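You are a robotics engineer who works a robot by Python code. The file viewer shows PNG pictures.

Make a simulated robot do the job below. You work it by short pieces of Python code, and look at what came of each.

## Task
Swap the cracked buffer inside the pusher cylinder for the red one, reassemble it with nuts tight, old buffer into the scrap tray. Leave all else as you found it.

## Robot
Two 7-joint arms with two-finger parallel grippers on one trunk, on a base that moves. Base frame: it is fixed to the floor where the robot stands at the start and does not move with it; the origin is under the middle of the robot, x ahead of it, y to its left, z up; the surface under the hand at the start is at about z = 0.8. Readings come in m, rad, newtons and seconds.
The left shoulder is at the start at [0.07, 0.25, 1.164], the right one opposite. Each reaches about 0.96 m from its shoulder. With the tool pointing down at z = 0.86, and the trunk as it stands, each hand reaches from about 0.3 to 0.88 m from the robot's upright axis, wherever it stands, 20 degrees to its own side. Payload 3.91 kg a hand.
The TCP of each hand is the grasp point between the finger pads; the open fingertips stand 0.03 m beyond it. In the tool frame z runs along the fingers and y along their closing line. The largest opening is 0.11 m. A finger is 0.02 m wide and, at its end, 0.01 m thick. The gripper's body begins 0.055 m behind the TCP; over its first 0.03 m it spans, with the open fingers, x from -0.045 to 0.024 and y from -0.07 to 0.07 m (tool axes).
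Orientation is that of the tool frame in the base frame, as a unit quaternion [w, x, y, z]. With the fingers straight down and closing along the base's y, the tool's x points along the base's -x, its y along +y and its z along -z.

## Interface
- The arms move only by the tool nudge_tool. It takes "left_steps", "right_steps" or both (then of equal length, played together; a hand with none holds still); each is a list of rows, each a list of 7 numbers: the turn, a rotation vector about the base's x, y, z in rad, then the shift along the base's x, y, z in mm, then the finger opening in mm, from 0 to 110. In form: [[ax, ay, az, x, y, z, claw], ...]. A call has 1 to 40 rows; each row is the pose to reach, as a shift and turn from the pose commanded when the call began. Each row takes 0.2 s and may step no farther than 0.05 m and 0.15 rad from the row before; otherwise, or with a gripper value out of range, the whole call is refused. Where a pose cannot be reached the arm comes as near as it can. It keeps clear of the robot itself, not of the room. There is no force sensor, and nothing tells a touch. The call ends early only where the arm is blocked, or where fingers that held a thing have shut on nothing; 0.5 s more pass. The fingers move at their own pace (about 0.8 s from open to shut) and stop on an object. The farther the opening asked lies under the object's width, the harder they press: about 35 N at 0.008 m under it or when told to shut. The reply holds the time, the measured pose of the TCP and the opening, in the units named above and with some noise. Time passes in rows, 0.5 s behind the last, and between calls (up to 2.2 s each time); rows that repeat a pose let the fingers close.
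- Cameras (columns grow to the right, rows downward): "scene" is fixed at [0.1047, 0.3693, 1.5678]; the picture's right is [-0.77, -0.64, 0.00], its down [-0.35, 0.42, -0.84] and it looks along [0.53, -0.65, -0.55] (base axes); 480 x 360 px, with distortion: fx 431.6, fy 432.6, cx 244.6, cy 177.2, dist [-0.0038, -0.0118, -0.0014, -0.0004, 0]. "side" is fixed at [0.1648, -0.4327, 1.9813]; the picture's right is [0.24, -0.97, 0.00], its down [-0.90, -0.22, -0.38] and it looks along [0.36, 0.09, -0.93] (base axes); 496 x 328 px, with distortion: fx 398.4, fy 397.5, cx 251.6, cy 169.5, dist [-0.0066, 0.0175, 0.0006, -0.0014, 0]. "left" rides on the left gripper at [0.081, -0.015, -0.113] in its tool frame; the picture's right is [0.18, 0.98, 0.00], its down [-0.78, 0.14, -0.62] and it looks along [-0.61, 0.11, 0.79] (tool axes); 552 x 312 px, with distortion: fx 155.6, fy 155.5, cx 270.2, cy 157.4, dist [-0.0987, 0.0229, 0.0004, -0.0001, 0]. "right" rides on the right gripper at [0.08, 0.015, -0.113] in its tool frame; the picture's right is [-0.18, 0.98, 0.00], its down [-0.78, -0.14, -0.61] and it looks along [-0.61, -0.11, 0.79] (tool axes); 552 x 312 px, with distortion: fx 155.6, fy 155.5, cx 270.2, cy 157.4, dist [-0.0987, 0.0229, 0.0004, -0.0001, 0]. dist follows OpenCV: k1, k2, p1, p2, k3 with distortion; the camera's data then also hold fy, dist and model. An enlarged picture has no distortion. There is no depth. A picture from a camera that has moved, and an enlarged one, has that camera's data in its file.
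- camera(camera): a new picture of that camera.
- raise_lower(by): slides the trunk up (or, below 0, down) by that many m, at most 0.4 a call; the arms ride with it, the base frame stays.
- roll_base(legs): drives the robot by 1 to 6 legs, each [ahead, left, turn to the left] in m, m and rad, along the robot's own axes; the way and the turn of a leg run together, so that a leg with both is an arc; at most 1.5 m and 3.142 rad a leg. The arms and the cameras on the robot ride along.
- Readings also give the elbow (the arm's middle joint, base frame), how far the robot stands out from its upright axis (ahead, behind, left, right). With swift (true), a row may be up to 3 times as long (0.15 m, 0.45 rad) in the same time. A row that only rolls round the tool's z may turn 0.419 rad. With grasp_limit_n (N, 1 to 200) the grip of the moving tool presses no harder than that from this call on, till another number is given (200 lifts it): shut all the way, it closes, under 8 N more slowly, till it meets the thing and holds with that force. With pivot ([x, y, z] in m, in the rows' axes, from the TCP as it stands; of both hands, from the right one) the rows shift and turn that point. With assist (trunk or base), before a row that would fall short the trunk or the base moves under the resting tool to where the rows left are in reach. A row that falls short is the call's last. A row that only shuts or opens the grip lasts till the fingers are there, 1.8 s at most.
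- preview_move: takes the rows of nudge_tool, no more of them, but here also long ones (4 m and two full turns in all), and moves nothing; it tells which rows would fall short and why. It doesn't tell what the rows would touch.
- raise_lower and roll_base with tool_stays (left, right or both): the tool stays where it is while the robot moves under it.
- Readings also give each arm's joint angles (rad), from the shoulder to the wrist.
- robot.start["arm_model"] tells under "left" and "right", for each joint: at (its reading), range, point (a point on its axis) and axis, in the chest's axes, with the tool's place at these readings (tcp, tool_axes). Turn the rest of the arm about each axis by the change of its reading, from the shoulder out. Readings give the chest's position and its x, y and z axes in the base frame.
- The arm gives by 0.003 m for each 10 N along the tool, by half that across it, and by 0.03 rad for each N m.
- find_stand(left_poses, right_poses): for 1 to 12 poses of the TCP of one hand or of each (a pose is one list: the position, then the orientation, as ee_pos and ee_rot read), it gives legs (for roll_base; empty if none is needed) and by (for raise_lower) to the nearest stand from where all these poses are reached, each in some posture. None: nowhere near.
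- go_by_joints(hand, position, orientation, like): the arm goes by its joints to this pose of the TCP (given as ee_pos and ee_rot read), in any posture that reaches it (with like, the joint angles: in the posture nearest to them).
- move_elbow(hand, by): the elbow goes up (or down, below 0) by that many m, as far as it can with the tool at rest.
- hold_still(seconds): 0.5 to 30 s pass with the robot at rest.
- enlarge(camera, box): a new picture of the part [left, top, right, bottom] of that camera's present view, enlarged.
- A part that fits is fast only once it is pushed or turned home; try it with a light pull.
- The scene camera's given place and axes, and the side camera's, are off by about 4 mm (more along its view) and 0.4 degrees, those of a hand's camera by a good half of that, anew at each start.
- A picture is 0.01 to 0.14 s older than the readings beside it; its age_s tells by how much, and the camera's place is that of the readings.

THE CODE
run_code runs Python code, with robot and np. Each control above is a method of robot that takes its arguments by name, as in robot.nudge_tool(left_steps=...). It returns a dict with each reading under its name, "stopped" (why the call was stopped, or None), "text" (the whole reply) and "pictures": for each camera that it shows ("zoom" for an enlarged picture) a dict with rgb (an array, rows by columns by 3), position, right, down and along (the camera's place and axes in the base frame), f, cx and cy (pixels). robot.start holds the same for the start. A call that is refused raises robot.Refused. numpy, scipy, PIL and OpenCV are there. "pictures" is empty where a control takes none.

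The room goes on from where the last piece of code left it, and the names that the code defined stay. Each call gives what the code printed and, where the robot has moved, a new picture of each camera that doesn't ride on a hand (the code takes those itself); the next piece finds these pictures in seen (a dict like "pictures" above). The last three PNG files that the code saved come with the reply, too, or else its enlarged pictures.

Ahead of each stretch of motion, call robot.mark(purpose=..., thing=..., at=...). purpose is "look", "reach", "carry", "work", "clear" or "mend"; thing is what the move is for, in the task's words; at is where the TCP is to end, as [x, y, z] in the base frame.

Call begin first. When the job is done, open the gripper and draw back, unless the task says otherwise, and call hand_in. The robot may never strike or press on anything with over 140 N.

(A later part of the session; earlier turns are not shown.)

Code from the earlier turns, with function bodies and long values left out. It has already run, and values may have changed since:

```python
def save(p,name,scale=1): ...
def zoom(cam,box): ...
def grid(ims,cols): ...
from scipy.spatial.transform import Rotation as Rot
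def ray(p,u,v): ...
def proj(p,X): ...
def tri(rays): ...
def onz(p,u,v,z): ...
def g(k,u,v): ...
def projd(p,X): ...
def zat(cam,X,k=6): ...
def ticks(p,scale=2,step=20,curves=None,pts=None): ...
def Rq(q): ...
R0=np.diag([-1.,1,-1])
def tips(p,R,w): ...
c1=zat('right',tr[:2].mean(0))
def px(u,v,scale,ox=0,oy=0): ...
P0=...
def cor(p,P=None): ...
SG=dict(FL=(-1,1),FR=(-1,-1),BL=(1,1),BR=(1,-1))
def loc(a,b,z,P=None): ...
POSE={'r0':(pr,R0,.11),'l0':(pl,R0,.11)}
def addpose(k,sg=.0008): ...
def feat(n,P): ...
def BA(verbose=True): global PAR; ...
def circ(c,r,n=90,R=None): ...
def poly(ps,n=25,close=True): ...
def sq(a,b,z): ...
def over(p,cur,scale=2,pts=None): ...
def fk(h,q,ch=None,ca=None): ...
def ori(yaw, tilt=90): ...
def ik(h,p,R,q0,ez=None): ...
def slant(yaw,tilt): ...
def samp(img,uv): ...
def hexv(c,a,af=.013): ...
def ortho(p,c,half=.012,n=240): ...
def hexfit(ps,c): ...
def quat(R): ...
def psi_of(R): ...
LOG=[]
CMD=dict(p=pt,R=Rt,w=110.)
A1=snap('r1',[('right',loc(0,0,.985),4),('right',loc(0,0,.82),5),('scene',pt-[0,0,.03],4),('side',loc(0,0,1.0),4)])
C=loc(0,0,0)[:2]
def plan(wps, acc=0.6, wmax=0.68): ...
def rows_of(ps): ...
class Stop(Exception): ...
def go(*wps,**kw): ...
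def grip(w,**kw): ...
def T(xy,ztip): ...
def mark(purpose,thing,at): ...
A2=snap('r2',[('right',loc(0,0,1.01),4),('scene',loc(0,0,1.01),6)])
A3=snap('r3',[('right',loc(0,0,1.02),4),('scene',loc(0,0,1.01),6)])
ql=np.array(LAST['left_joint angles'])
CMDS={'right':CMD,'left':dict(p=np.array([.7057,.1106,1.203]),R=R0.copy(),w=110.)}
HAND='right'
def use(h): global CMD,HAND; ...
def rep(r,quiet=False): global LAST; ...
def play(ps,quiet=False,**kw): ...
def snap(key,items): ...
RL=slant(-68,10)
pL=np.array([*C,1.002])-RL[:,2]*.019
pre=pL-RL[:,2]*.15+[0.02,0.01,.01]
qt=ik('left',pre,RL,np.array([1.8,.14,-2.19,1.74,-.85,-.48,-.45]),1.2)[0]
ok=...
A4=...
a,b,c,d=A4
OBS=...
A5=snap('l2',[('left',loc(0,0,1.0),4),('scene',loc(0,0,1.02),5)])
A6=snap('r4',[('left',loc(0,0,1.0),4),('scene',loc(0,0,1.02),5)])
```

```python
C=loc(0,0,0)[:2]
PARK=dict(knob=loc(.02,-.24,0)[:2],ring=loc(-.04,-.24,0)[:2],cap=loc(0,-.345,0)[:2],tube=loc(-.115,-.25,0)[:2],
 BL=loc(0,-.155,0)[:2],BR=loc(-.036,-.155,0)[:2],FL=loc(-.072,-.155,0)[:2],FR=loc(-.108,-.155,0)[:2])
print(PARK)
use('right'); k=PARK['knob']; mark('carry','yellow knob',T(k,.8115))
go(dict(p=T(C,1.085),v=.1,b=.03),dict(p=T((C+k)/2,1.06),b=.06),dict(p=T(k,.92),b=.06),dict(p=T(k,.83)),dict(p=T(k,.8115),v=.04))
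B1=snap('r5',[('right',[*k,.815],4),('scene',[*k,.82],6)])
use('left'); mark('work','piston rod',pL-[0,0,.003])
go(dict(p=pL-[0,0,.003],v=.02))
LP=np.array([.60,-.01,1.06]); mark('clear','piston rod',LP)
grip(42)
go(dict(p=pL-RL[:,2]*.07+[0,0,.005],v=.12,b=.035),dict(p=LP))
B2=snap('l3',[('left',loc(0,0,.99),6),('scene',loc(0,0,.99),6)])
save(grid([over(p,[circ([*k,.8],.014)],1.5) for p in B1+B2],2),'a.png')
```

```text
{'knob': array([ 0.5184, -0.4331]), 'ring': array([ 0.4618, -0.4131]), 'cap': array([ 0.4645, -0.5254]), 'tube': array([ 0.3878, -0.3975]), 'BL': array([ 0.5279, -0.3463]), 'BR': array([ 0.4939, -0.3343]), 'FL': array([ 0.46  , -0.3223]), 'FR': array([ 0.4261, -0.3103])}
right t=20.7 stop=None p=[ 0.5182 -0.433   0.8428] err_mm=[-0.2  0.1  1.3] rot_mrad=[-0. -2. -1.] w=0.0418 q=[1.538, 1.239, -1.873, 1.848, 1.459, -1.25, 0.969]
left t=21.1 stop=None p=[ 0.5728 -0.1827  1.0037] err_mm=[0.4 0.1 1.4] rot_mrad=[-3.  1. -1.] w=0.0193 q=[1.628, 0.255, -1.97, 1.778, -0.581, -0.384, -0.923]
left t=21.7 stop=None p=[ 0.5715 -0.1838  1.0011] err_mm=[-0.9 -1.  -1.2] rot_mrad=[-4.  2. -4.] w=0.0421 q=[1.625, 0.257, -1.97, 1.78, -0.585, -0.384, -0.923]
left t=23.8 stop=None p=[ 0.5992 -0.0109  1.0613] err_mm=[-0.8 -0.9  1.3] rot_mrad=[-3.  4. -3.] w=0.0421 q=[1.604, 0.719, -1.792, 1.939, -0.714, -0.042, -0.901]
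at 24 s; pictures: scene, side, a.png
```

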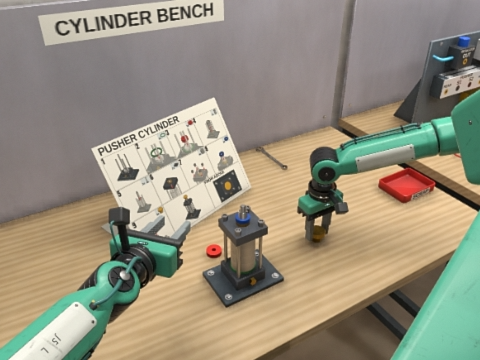

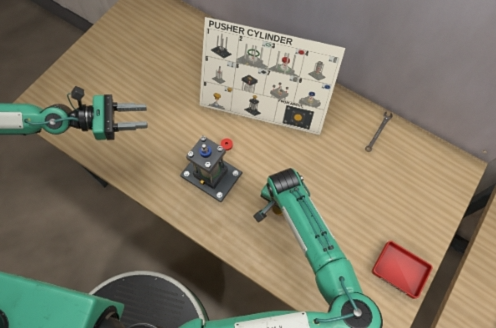

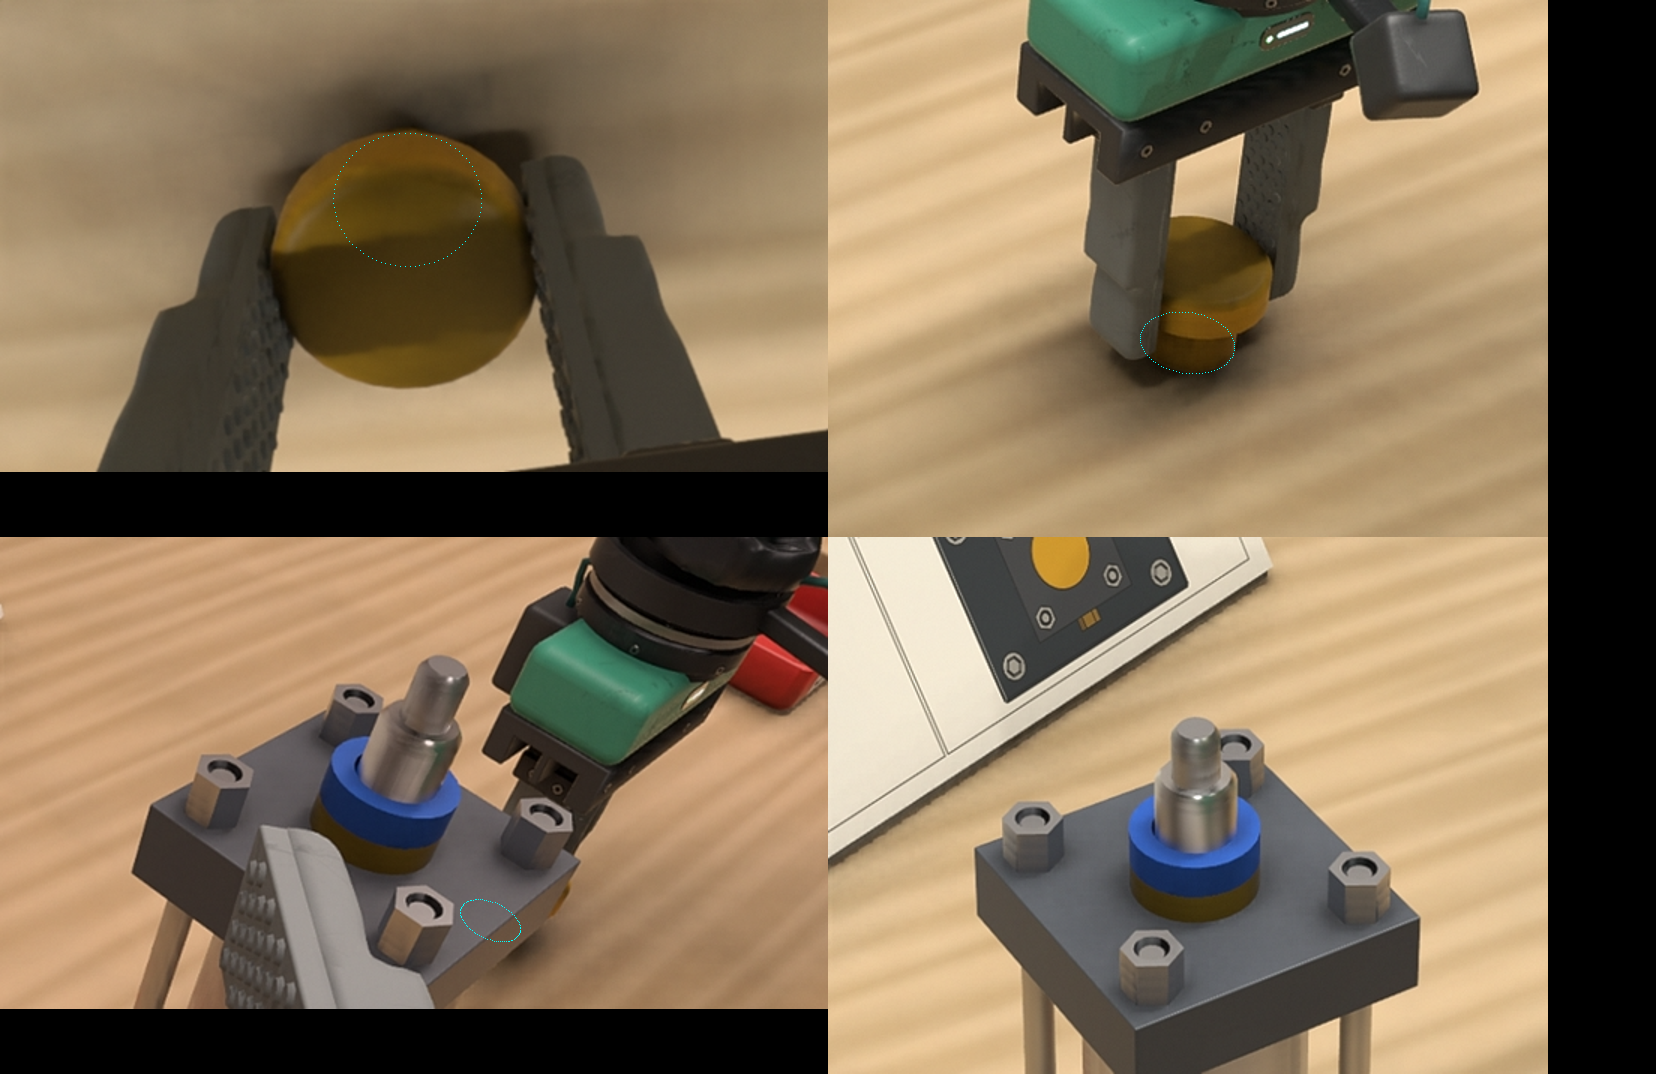

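```python
use('right')
def to_cyl(xy,ztip,w=None,R=None,zc=1.04,up=.05,vend=.06):
    # from the bench to above the cylinder in one arc; zc = fingertip height from which the way is straight down
    p=CMD['p']; xy=np.array(xy); e={} if R is None else dict(R=R); ww={} if w is None else dict(w=w)
    mid=p[:2]+(xy-p[:2])*.35
    Rm={} if R is None else dict(R=Rot.from_rotvec(Rot.from_matrix(R@CMD['R'].T).as_rotvec()*.55).as_matrix()@CMD['R'])
    wps=[dict(p=p+[0,0,up],v=.15,b=.025),dict(p=T(mid,zc+.02),b=.07,**Rm,**ww),dict(p=T(xy,zc+.025),b=.022,**e),dict(p=T(xy,max(zc,ztip)),v=.1)]
    if ztip<zc: wps.append(dict(p=T(xy,ztip),v=vend))
    return go(*wps)
def to_bench(xy,ztip,R=None,zc=1.04,vup=.08):
    p=CMD['p']; xy=np.array(xy); e={} if R is None else dict(R=R); mid=xy+(p[:2]-xy)*.3
    Rm={} if R is None else dict(R=Rot.from_rotvec(Rot.from_matrix(R@CMD['R'].T).as_rotvec()*.45).as_matrix()@CMD['R'])
    wps=[dict(p=T(p,zc),v=vup)] if p[2]-.03<zc-.001 else []
    return go(*wps,dict(p=T(p,zc+.025),v=.15,b=.022),dict(p=T(mid,zc+.02),b=.06,**Rm),dict(p=T(xy,ztip+.07),b=.03,**e),dict(p=T(xy,ztip+.015),v=.15),dict(p=T(xy,ztip),v=.04))
mark('clear','yellow knob',T(k,.86)); grip(56)
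mark('reach','blue ring',T(C,.977))
to_cyl(C,.977,w=48)
B3=snap('r6',[('right',loc(0,0,.985),4),('scene',loc(0,0,.99),6),('left',loc(0,0,.99),6),('scene',[*k,.82],6)])
save(grid([over(p,[circ([*k,.8],.014),circ([*k,.816],.022)],1.5,pts=tips(CMD['p'],CMD['R'],.05)) for p in B3],2),'a.png')
```

```text
right t=25.3 stop=None p=[ 0.5185 -0.4329  0.8421] err_mm=[0.1 0.2 0.6] rot_mrad=[-0. -2. -1.] w=0.0557 q=[1.536, 1.237, -1.873, 1.845, 1.461, -1.248, 0.967]
right t=29.5 stop=None p=[ 0.5807 -0.1992  1.008 ] err_mm=[1.1 1.  1. ] rot_mrad=[-0. -2. -1.] w=0.0481 q=[1.74, 0.749, -1.7, 1.803, 1.684, -1.527, 1.384]
at 29 s; pictures: scene, side, a.png
```

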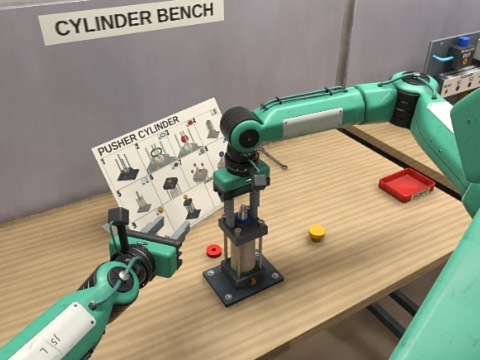

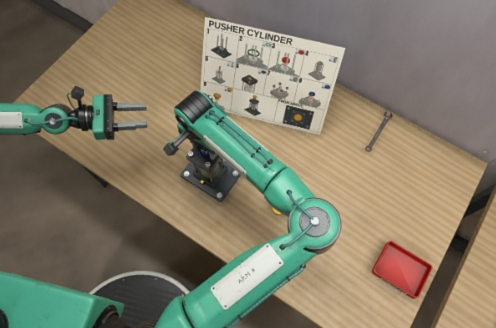

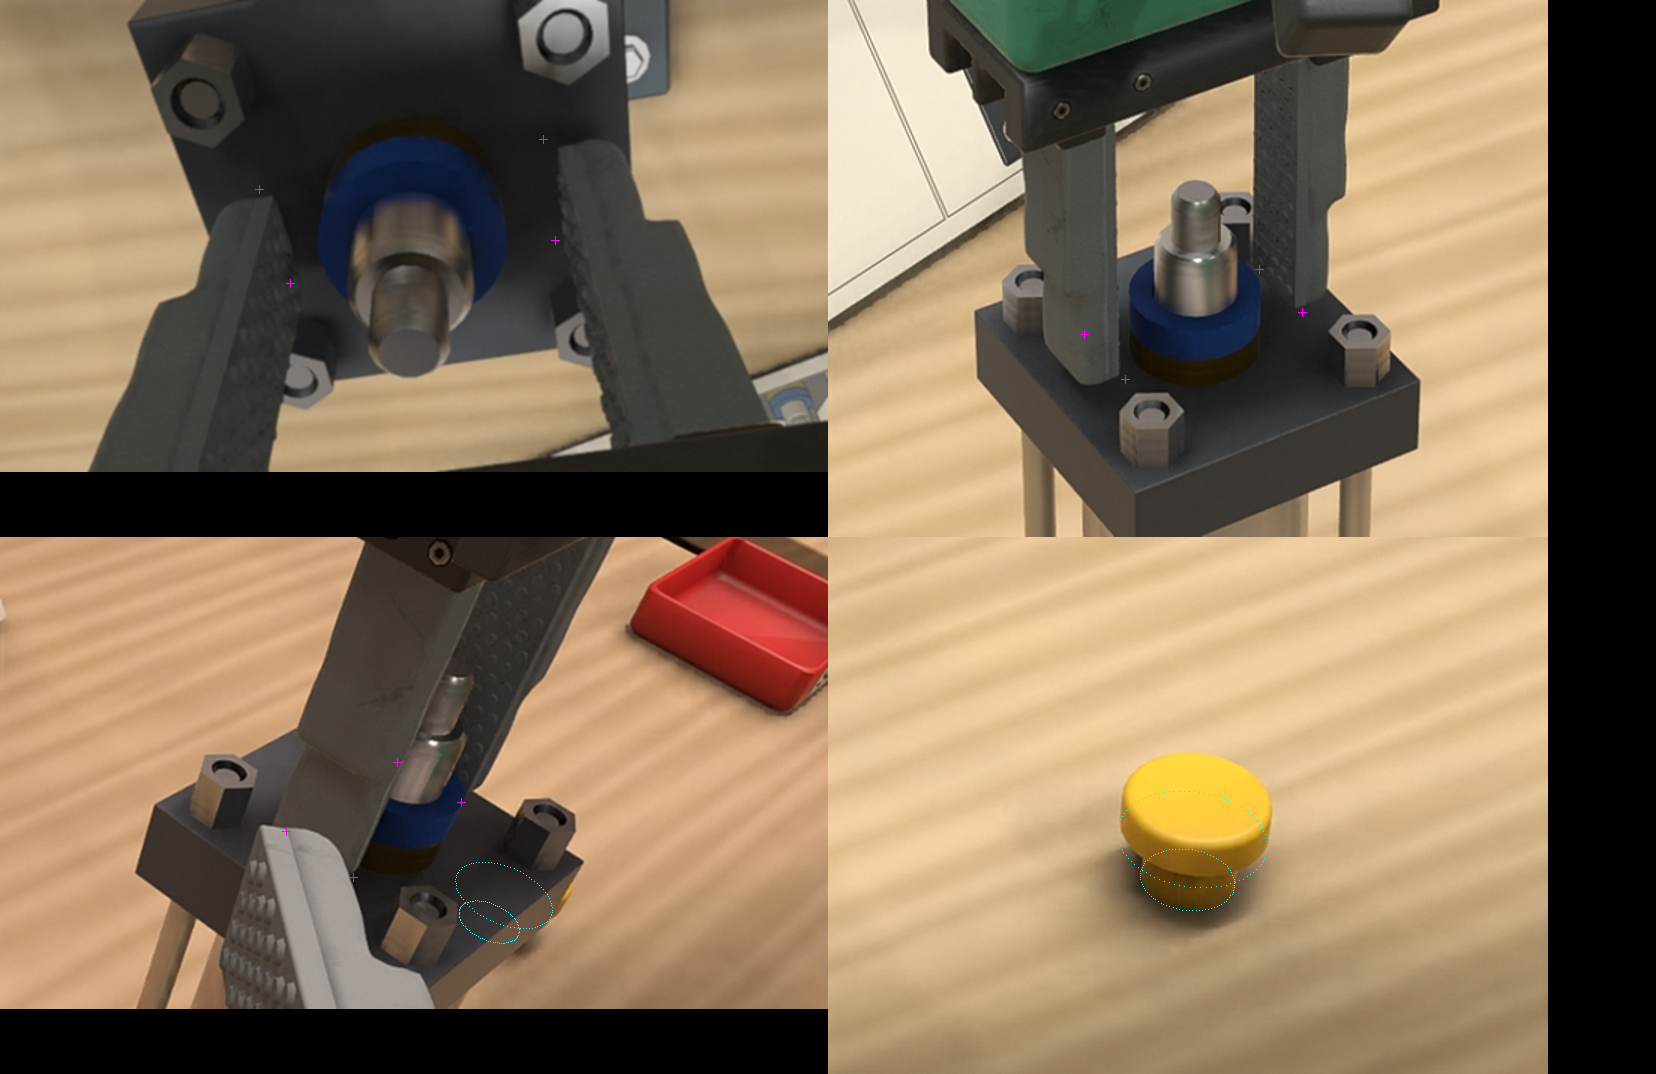

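```python
grip(0)
B4=snap('r7',[('right',loc(0,0,.985),4),('scene',loc(0,0,.99),6)])
mark('carry','blue ring',T(PARK['ring'],.801))
go(dict(p=T(C,.988),v=.03))
B5=snap('r8',[('right',loc(0,0,.995),4),('scene',loc(0,0,.99),6)])
save(grid([over(p,[],1.5) for p in B4+B5],2),'a.png')
```

```text
right t=30.0 stop=None p=[ 0.5802 -0.2005  1.0097] err_mm=[ 0.6 -0.3  2.7] rot_mrad=[-2.  0. -1.] w=0.0314 q=[1.74, 0.75, -1.7, 1.803, 1.684, -1.529, 1.382]
right t=31.2 stop=None p=[ 0.5818 -0.1999  1.019 ] err_mm=[2.2 0.3 1. ] rot_mrad=[ 0.  0. -1.] w=0.0306 q=[1.752, 0.75, -1.689, 1.799, 1.696, -1.545, 1.379]
at 31 s; pictures: scene, side, a.png
```

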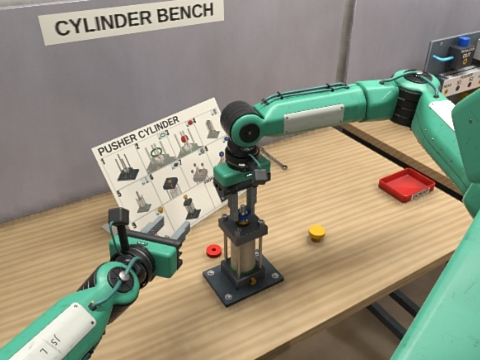

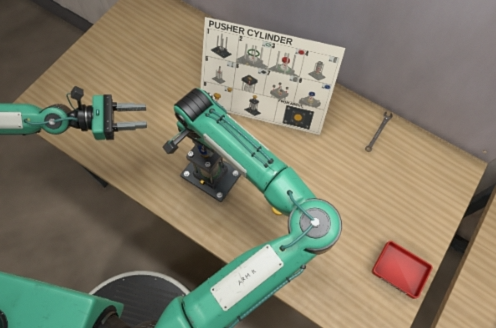

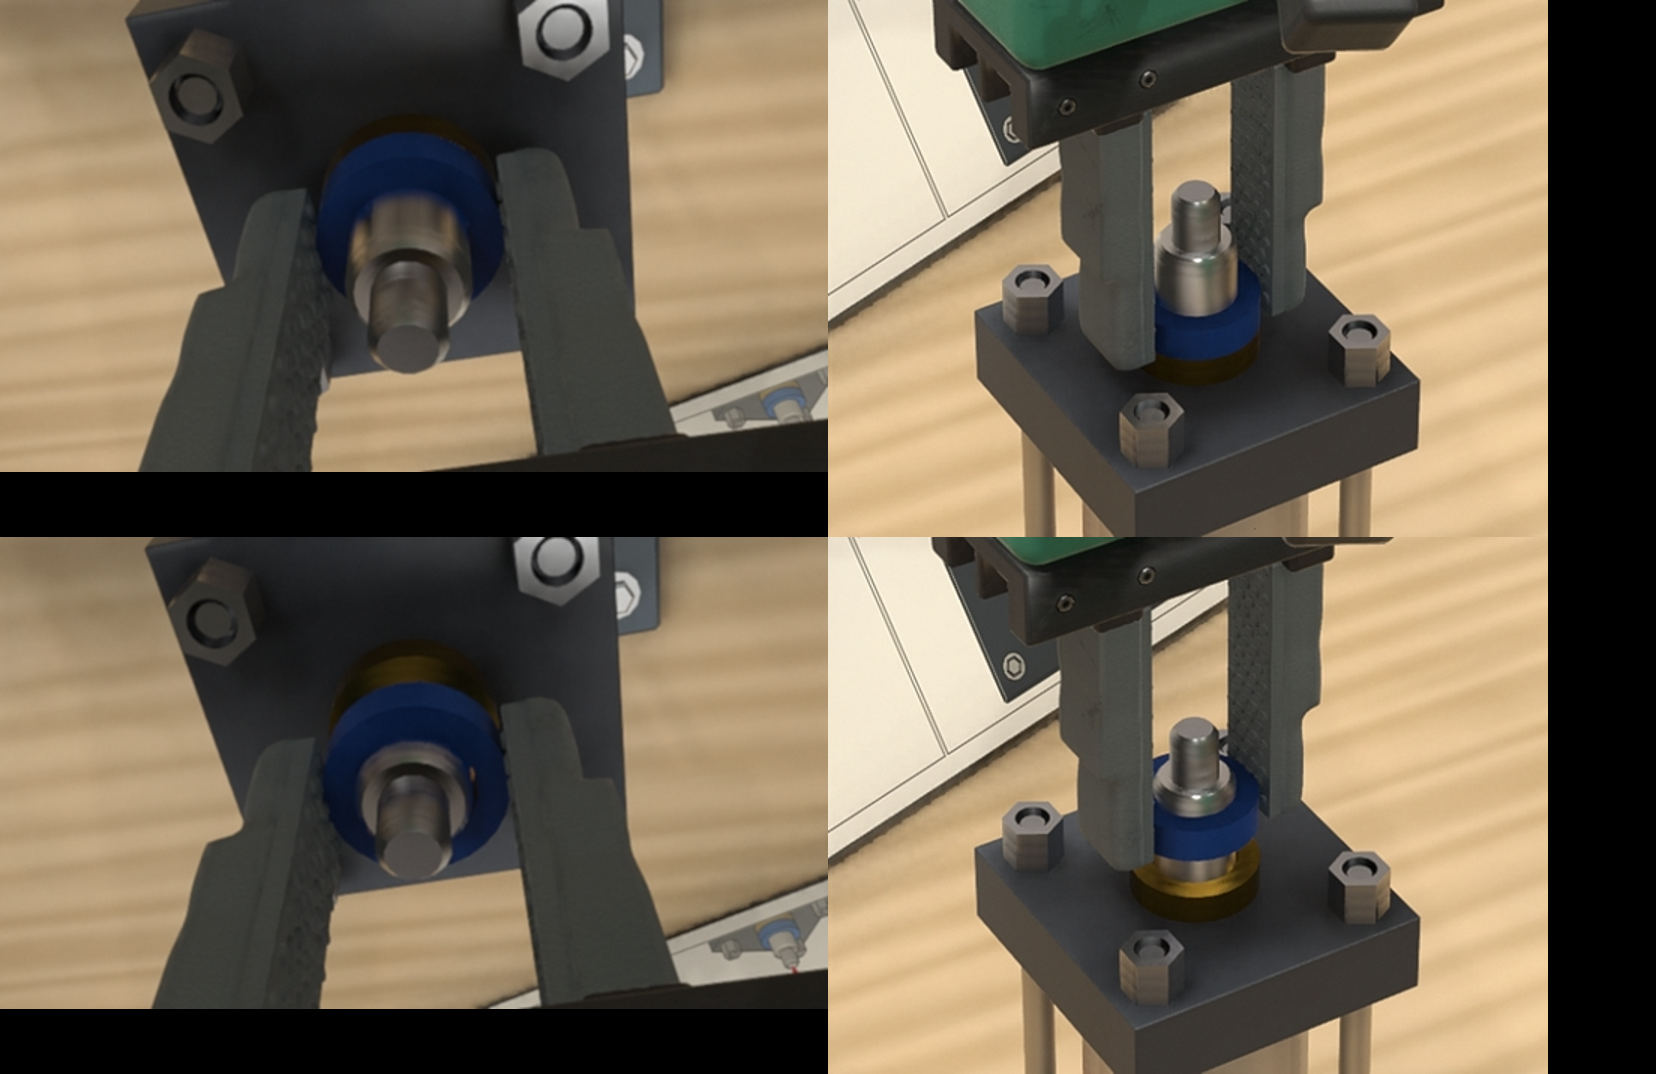

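```python
k=PARK['ring']; to_bench(k,.8007,zc=1.03)
B6=snap('r9',[('right',[*k,.805],4),('scene',[*k,.82],6)])
mark('clear','blue ring',T(k,.85)); grip(42)
NUT={n:feat('nut'+n,PAR)[:2] for n in SG}
mark('reach','first nut',T(NUT['FL'],.9725))
to_cyl(NUT['FL'],.986,w=22,R=ori(-79.5),zc=1.03)
B7=snap('r10',[('right',[*NUT['FL'],.985],4),('scene',loc(0,0,.99),6),('left',loc(0,0,.99),6),('scene',[*k,.82],6)])
save(grid([over(p,[circ([*k,.8],.016),circ([*k,.809],.016)],1.5,pts=list(tips(CMD['p'],CMD['R'],.024))+[feat('nut'+n,PAR) for n in SG]) for p in B7],2),'a.png')
```

```text
right t=35.1 stop=None p=[ 0.4619 -0.4133  0.8299] err_mm=[ 0.1 -0.2 -0.8] rot_mrad=[ 0.  0. -1.] w=0.0306 q=[1.489, 1.318, -1.88, 2.018, 1.374, -1.23, 1.079]
right t=35.7 stop=None p=[ 0.4623 -0.4132  0.8299] err_mm=[ 0.5 -0.1 -0.8] rot_mrad=[0. 2. 1.] w=0.0416 q=[1.489, 1.316, -1.88, 2.016, 1.375, -1.23, 1.077]
right t=39.5 stop=None p=[ 0.5625 -0.1631  1.0161] err_mm=[0.6 0.1 0.1] rot_mrad=[6. 1. 1.] w=0.0218 q=[1.77, 0.695, -1.71, 1.845, 1.712, -1.515, 2.52]
at 40 s; pictures: scene, side, a.png
```

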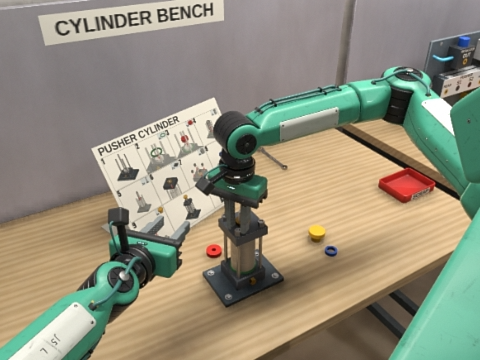

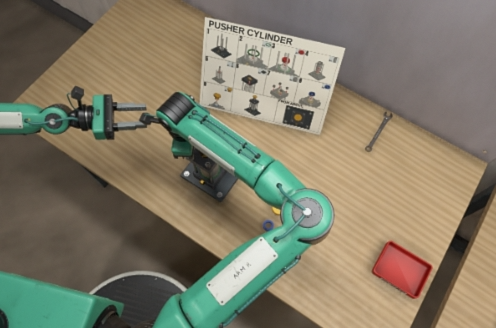

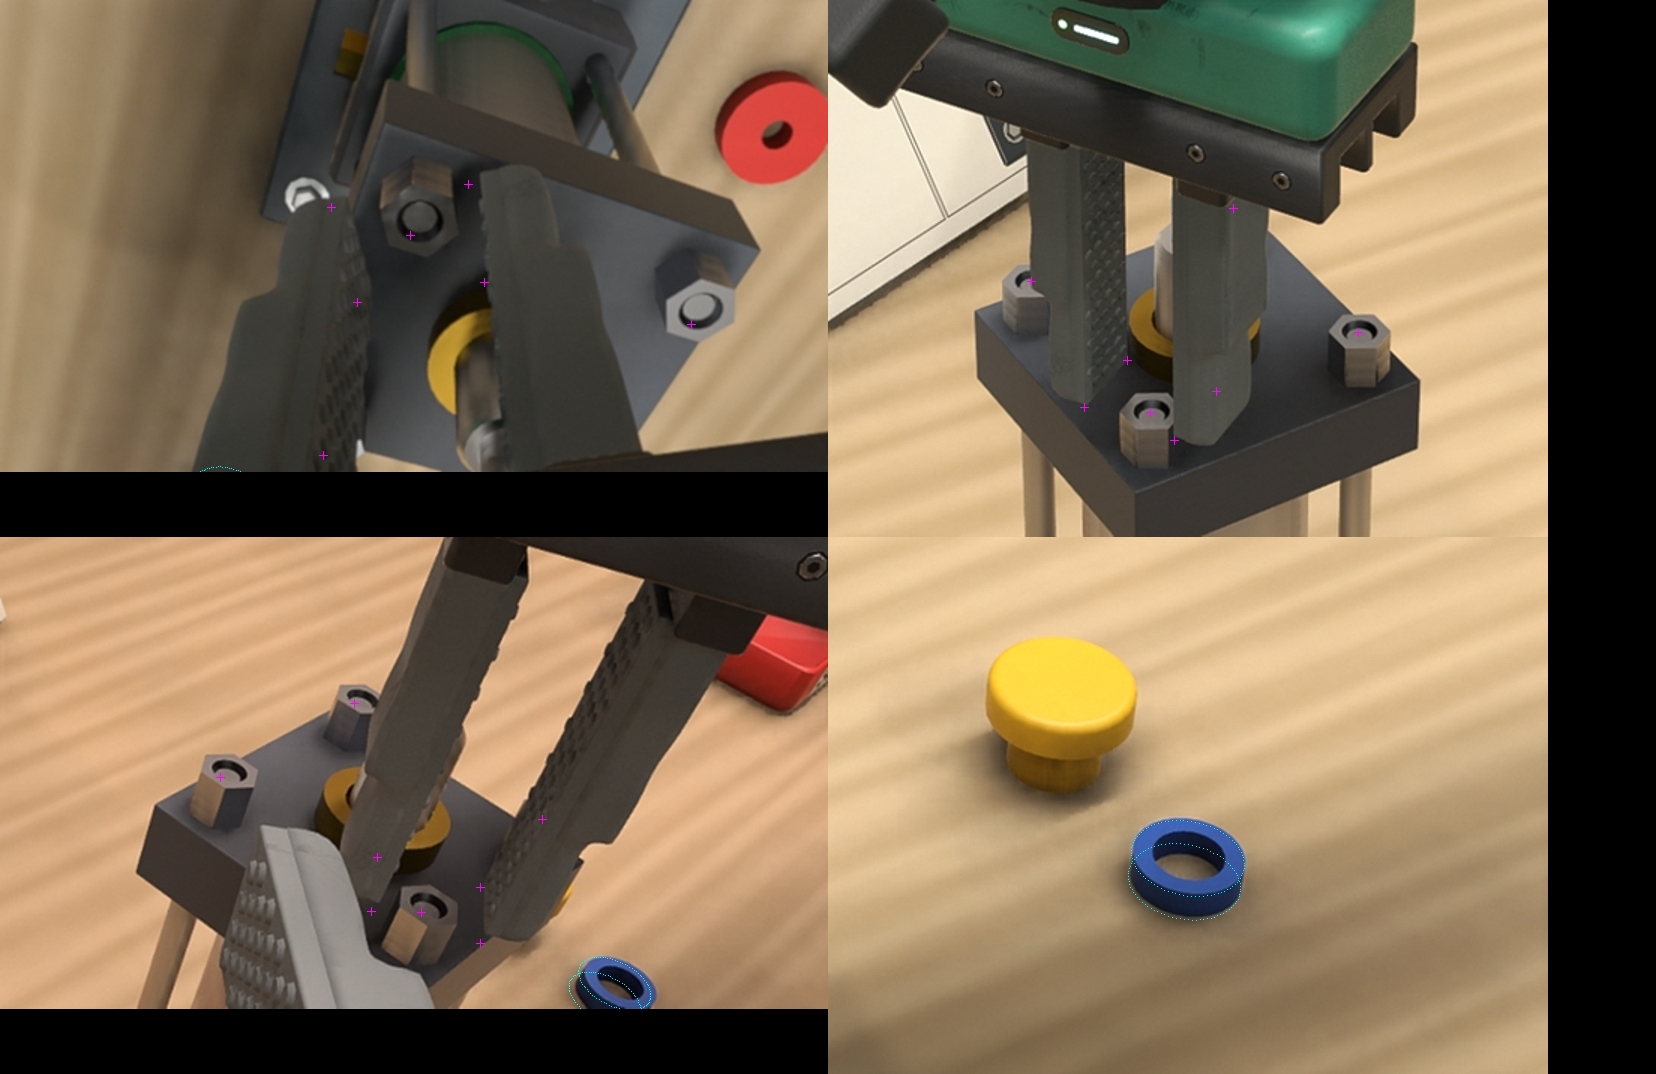

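```python
offs=[];rots=[]
for p in [c1,A1[0],A2[0],A3[0],B1[0],B3[0],B4[0],B5[0],B6[0],B7[0]]:
    pp,RR,_=POSE[p['key']]; offs.append(RR.T@(p['position']-pp)); rots.append(RR.T@np.array([p['right'],p['down'],p['along']]).T)
offs=np.array(offs); print(offs.mean(0)*1000,offs.std(0)*1000)
EXT=dict(t=offs.mean(0),M=Rot.from_matrix(rots).mean().as_matrix()); print(EXT['M'].T, (Rot.from_matrix(rots)*Rot.from_matrix(EXT['M']).inv()).as_rotvec().std(0))
cor0=cor
def tpose(k,P=None):
    P=P or PAR; p,R,w=POSE[k]
    return p+np.array([P.get(f'{k}p{i}',0) for i in range(3)]),Rot.from_rotvec([P.get(f'{k}a{i}',0) for i in range(3)]).as_matrix()@R
def handcam(p,tp,R,P=None):
    P=P or PAR; q=dict(p); q['position']=tp+R@(EXT['t']+EXT['M']@np.array([P[f'rightt{i}'] for i in range(3)]))
    q['right'],q['down'],q['along']=(R@EXT['M']@Rot.from_rotvec([P[f'rightr{i}'] for i in range(3)]).as_matrix()).T; return q
def cor(p,P=None):
    P=P or PAR
    if p['cam']=='right' and 'key' in p: return handcam(p,*tpose(p['key'],P),P)
    return cor0(p,P)
feat0=feat
def feat(n,P=None):
    P=P or PAR
    if n[0]=='tip':
        _,k,sx,sy=n; p,R=tpose(k,P); return p+R@np.array([sx*P['fx'],sy*(POSE[k][2]/2+P['fy']),P['fz']])
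    return feat0(n,P)
def addr(k):
    for i in range(3): P0[f'{k}p{i}']=(0,.0008); P0[f'{k}a{i}']=(0,.0015); P0.pop(f'{k}c{i}',None)
for k in ('r0','r1','r6','r10'): addr(k)
OBS+=[(B3[0],'nutFR',px(196,97,1.5),1),(B3[0],'nutFL',px(564,33,1.5),1),(B3[0],('tip','r6',1,-1),px(273,196,1.5),1.5),(B3[0],('tip','r6',1,1),px(559,146,1.5),1.5),(B3[0],'capFR',px(129,21,1.5),2),(B3[1],('tip','r6',1,-1),px(1296,309,1.5,828),1.5),(B3[1],('tip','r6',1,1),px(1119,376,1.5,828),1.5),
(B7[0],'nutFL',px(419,219,1.5),1),(B7[0],'nutBL',px(699,309,1.5),1),(B7[0],'red',px(777,135,1.5),1),(B7[0],'capFL',px(384,122,1.5),2),(B7[0],'capBL',px(761,248,1.5),2),(B7[0],('tip','r10',1,-1),px(343,197,1.5),1.5),(B7[0],('tip','r10',1,1),px(480,171,1.5),1.5),(B7[1],('tip','r10',1,1),px(1084,402,1.5,828),1.5),(B7[1],('tip','r10',1,-1),px(1173,435,1.5,828),1.5)]
BA()
p,R=tpose('r10'); print('tip centre - nut',(p+R[:,2]*.03-feat('nutFL'))*1000)
p,R=tpose('r6'); print('r6',(p+R[:,2]*.03-loc(0,0,.977))*1000)
```

```text
[  79.3522   14.3586 -113.0146] [0.7904 0.7954 0.811 ]
[[-0.1765  0.9843  0.0005]
 [-0.7757 -0.1388 -0.6157]
 [-0.6059 -0.109   0.788 ]] [0.0014 0.0008 0.001 ]
cx=579.3±0.4 cy=-200.2±0.4 yaw=-341.0±2.0 zn=982.1±0.6 zc=970.3±0.6 zb=815.4±1.0 zk=1033.6±0.9 ba=43.4±0.2 bb=63.9±0.2 ns=29.0±0.1 cs=39.6±0.1 rx=692.9±0.8 ry=-219.8±0.7 rz=811.9±1.4 fx=9.7±0.1 fy=0.9±0.1 fz=29.9±0.4 scenet0=0.0±1.6 scener0=5.3±2.1 scenet1=1.0±1.8 scener1=-0.4±1.8 scenet2=-1.1±1.5 scener2=0.1±1.2 sidet0=-1.1±1.7 sider0=-1.2±1.6 sidet1=0.4±1.7 sider1=2.7±1.6 sidet2=-5.6±2.1 sider2=-0.7±1.6 rightt0=0.8±0.3 rightr0=-3.8±1.6 rightt1=-0.3±0.4 rightr1=-0.7±1.6 rightt2=1.5±0.6 rightr2=5.0±1.5 leftt0=-0.1±0.9 leftr0=-3.8±2.9 leftt1=2.5±1.0 leftr1=1.2±2.7 leftt2=-3.6±1.2 leftr2=2.6±2.9 r0p0=0.4±0.6 r0p1=0.2±0.6 r0p2=0.4±0.6 l0p0=-0.1±0.6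 l0c0=0.0±0.8 l0p1=0.2±0.6 l0c1=-0.0±0.8 l0p2=-0.3±0.6 l0c2=0.0±0.8 r1p0=0.1±0.4 r1p1=-0.2±0.4 r1p2=0.1±0.5 l1p0=-0.2±0.4 l1c0=-0.1±0.6 l1p1=-0.2±0.5 l1c1=0.2±0.6 l1p2=-0.3±0.5 l1c2=-0.0±0.6 r0a0=-0.2±1.2 r0a1=-0.3±1.3 r0a2=-0.4±1.3 r1a0=0.5±1.3 r1a1=-0.6±1.3 r1a2=0.2±1.4 r6p0=0.3±0.4 r6a0=-0.2±1.5 r6p1=0.2±0.4 r6a1=0.1±1.5 r6p2=-0.1±0.5 r6a2=0.4±1.5 r10p0=-0.1±0.4 r10a0=-0.1±1.4 r10p1=-0.5±0.5 r10a1=0.2±1.4 r10p2=0.3±0.6 r10a2=-0.1±1.4
rms 0.5478059458417827 [('side', 'capFR', array([-1.4,  2.9]))]
tip centre - nut [ 0.7253 -0.2673  4.3543]
r6 [1.7018 1.1323 0.8906]
at 40 s; pictures: none, as the robot has not moved
```

```python
C=loc(0,0,0)[:2]; NUT={n:feat('nut'+n,PAR)[:2] for n in SG}
def roll_poses(deg,dz=0,step=.40,slow0=True,slow1=True,w=None,p=None,R=None):
    p=CMD['p'] if p is None else p; R=CMD['R'] if R is None else R; w=CMD['w'] if w is None else w
    a=abs(np.radians(deg)); st0=[.14] if slow0 else []; st1=[.16] if slow1 else []
    rem=a-sum(st0)-sum(st1)
    if rem<=.05: n=int(np.ceil(a/.14)); st=[a/n]*n
    else: n=int(np.ceil(rem/step)); st=st0+[rem/n]*n+st1
    return [(p+[0,0,dz*c/a],Rot.from_euler('z',np.sign(deg)*c).as_matrix()@R,w) for c in np.cumsum(st)]
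def rows_of(ps):
    out=[];prev=np.zeros(3)
    for p,R,w in ps:
        rv=Rot.from_matrix(R@CMD['R'].T).as_rotvec(); n=np.linalg.norm(rv)
        if n>1e-6:
            rv=min((rv/n*(n+2*np.pi*k) for k in (-1,0,1)),key=lambda x:np.linalg.norm(x-prev))
        prev=rv; out.append([*map(float,rv),*map(float,(p-CMD['p'])*1000),float(w)])
    return out
n='FL'; xy=NUT[n]-[.0003,0]
go(dict(p=T(xy,.972),v=.04))
grip(0)
N1=snap('n1',[('right',[*xy,.98],6),('scene',loc(0,0,.99),6)])
mark('work','first nut',T(xy,.973))
play(roll_poses(120,0,step=.25))
N2=snap('n2',[('right',[*xy,.98],6),('scene',loc(0,0,.99),6),('left',loc(0,0,.99),6)])
save(grid([over(p,[],1.5) for p in N1+N2],2),'a.png')
```

```text
right t=40.4 stop=None p=[ 0.5627 -0.1633  1.0015] err_mm=[ 1.3 -0.2 -0.5] rot_mrad=[6. 1. 1.] w=0.0218 q=[1.747, 0.695, -1.719, 1.85, 1.691, -1.496, 2.524]
right t=41.8 stop=None p=[ 0.5627 -0.1632  1.0017] err_mm=[ 1.3 -0.1 -0.3] rot_mrad=[6. 1. 4.] w=0.0124 q=[1.761, 0.695, -1.737, 1.852, 1.698, -1.484, 2.525]
right t=44.1 stop=None p=[ 0.5626 -0.1634  1.002 ] err_mm=[ 1.2 -0.3  0. ] rot_mrad=[ 2.  1. -0.] w=0.0124 q=[1.712, 0.698, -1.669, 1.85, 1.67, -1.532, 0.438]
at 44 s; pictures: scene, side, a.png
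```

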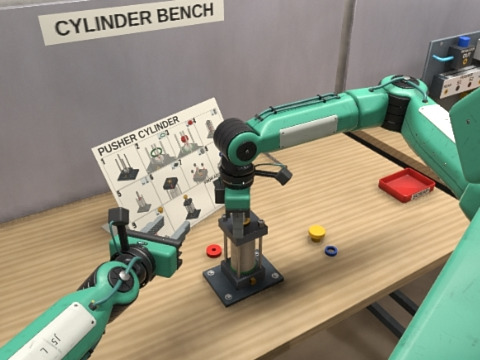

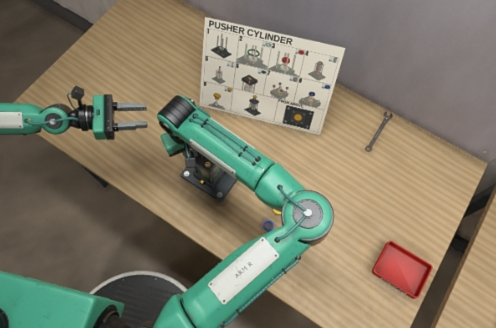

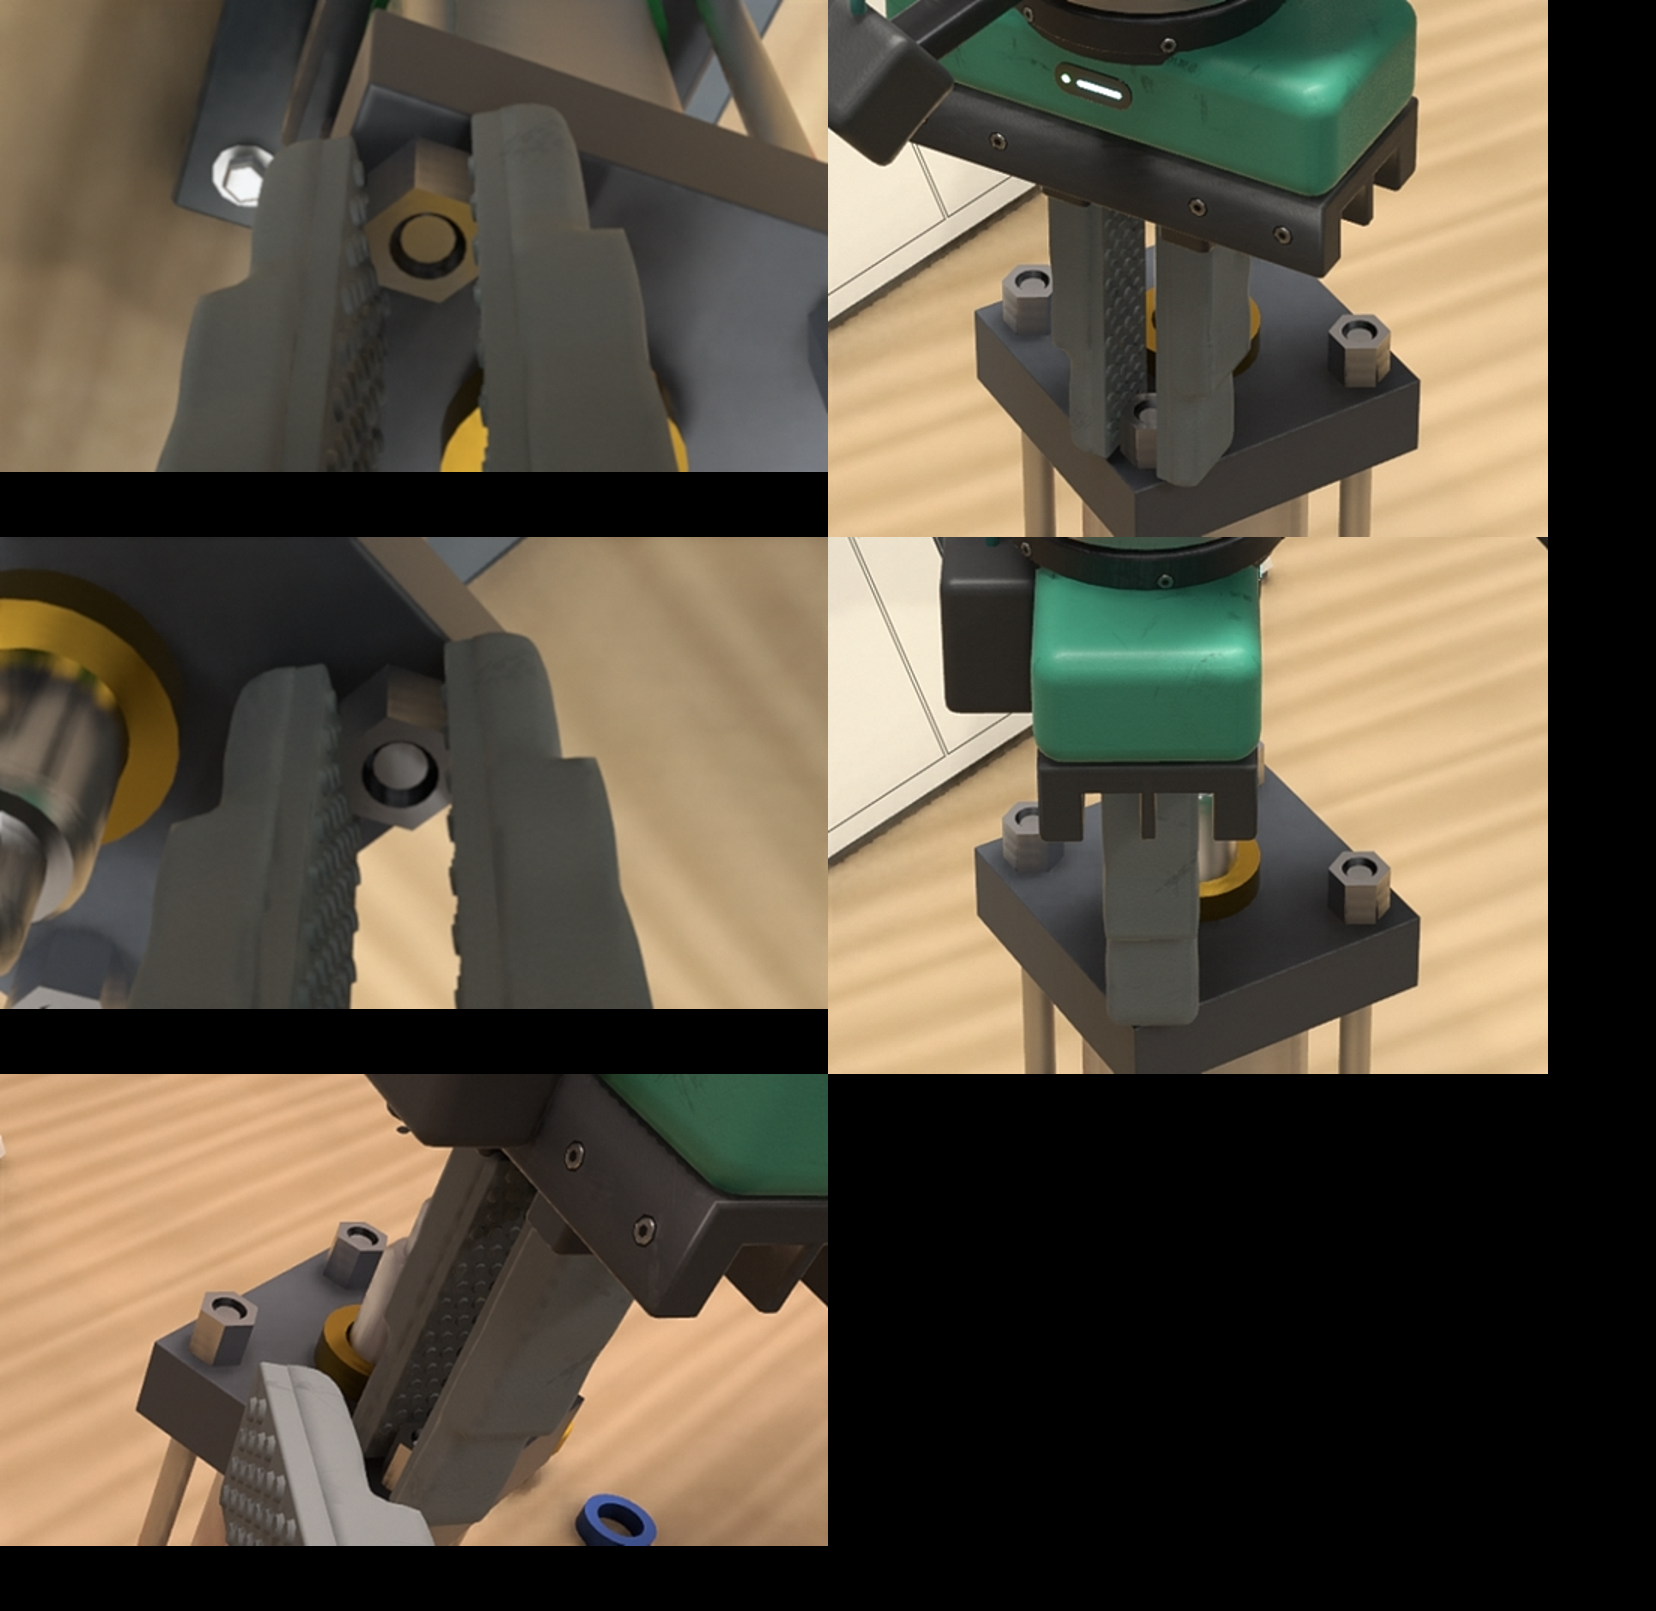

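```python
try:
    play(roll_poses(180,.001)); print('shift ok')
except robot.Refused as e:
    print('refused',e); play(roll_poses(180,0))
N3=snap('n3',[('right',[*xy,.98],6),('scene',loc(0,0,.99),6)])
play([(CMD['p'],CMD['R'],21)]+roll_poses(-300,0,w=21))
N4=snap('n4',[('right',[*xy,.98],6),('scene',loc(0,0,.99),6),('left',loc(0,0,.99),6)])
def crop(p,X,half=60,scale=4,cur=(),pts=None,q=None):
    q=q or cor(p); u,v=proj(q,X).round().astype(int); a=np.pad(p['rgb'],((200,200),(200,200),(0,0)))[v-half+200:v+half+200,u-half+200:u+half+200]; o=np.array([u-half,v-half])
    return ticks(a,scale,curves=[proj(q,c)-o for c in cur],pts=None if pts is None else proj(q,np.array(pts))-o)
X=[*NUT['FL'],.982]
save(grid([crop(p,X,pts=[X]) for p in [N1[0],N3[0],N4[0],N1[1],N3[1],N4[1]]],3),'a.png')
```

```text
right t=46.4 stop=None p=[ 0.561  -0.1633  1.0034] err_mm=[-0.4 -0.2  0.4] rot_mrad=[ 3. -3. -0.] w=0.0124 q=[1.655, 0.703, -1.59, 1.855, 1.635, -1.58, -2.698]
shift ok
right t=50.3 stop=None p=[ 0.56   -0.1625  1.0025] err_mm=[-1.4  0.6 -0.5] rot_mrad=[ 2. -1. -2.] w=0.0211 q=[1.763, 0.695, -1.735, 1.854, 1.696, -1.487, 2.532]
at 50 s; pictures: scene, side, a.png
```

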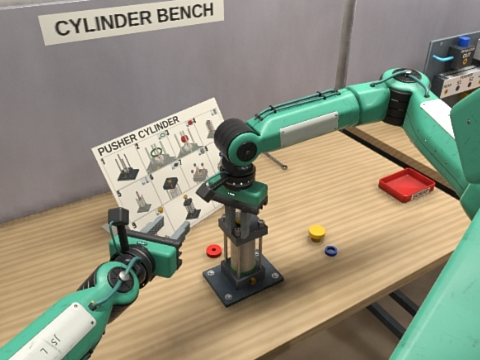

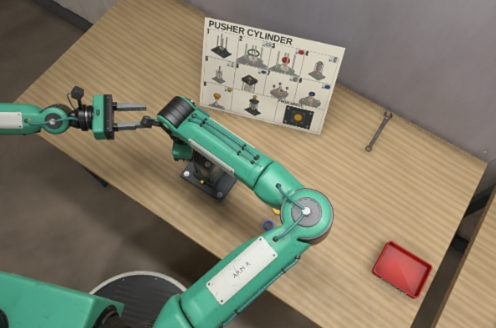

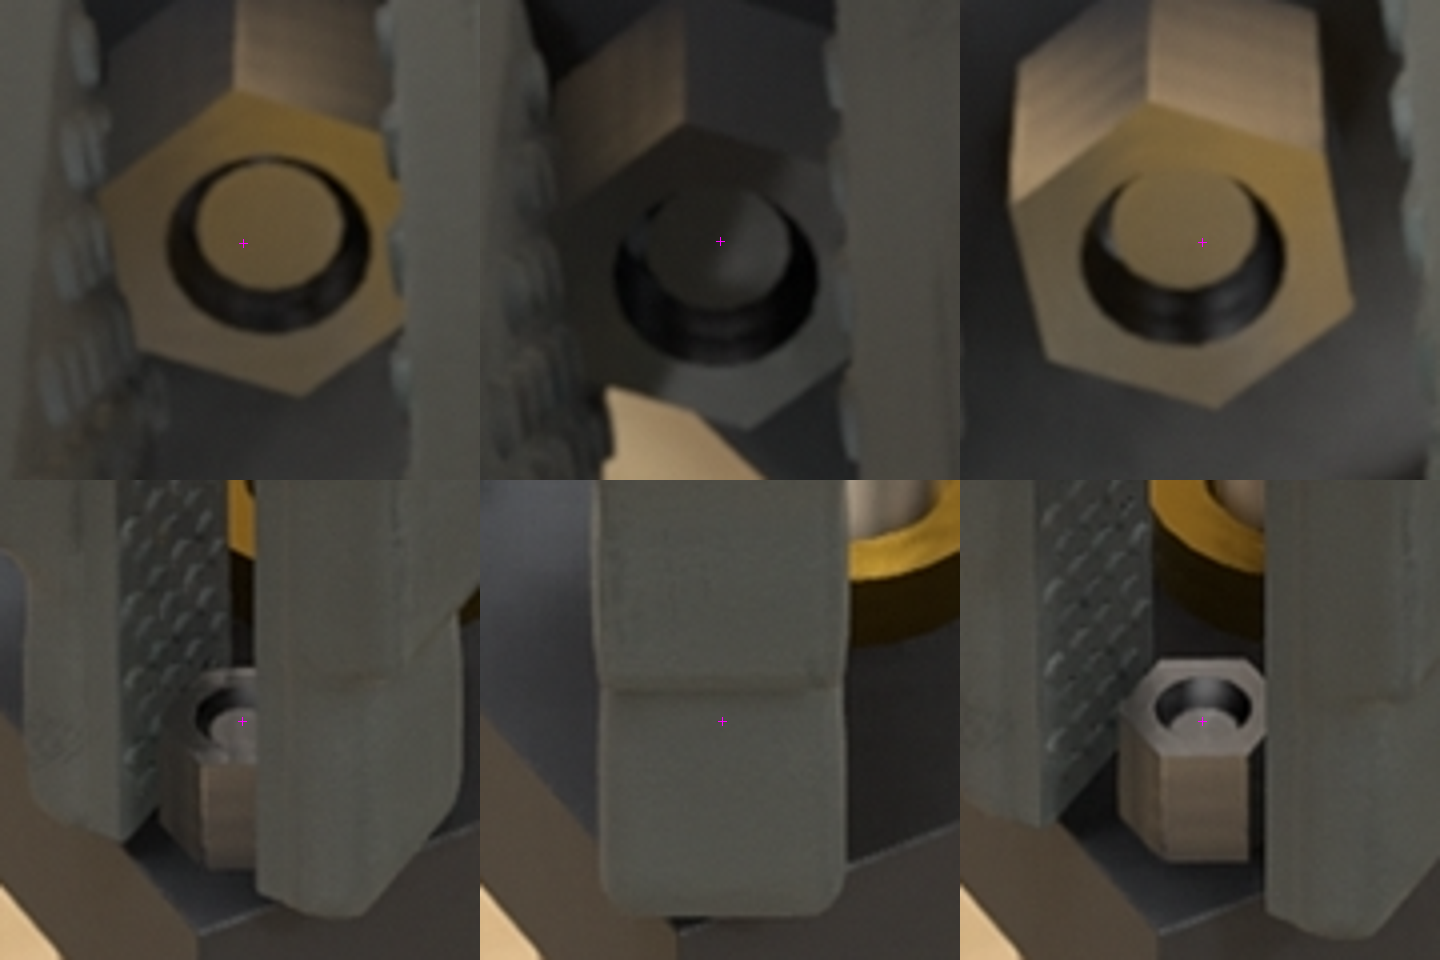

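```python
grip(0)
play(roll_poses(300,.003))
N5=snap('n5',[('right',[*xy,.98],6),('scene',loc(0,0,.99),6),('left',loc(0,0,.99),6)])
save(grid([crop(p,X,half=80,scale=3,pts=[X]) for p in [N3[0],N3[1],N4[2]]+N5],3),'a.png')
```

```text
right t=50.8 stop=None p=[ 0.5621 -0.1624  1.0028] err_mm=[ 0.7  0.7 -0.2] rot_mrad=[ 2. -1. -2.] w=0.0118 q=[1.763, 0.695, -1.735, 1.854, 1.696, -1.487, 2.532]
right t=54.2 stop=None p=[ 0.5623 -0.1623  1.0044] err_mm=[ 0.9  0.8 -1.6] rot_mrad=[ 1. -4. -5.] w=0.0118 q=[1.639, 0.703, -1.574, 1.857, 1.623, -1.592, -2.691]
at 54 s; pictures: scene, side, a.png
```

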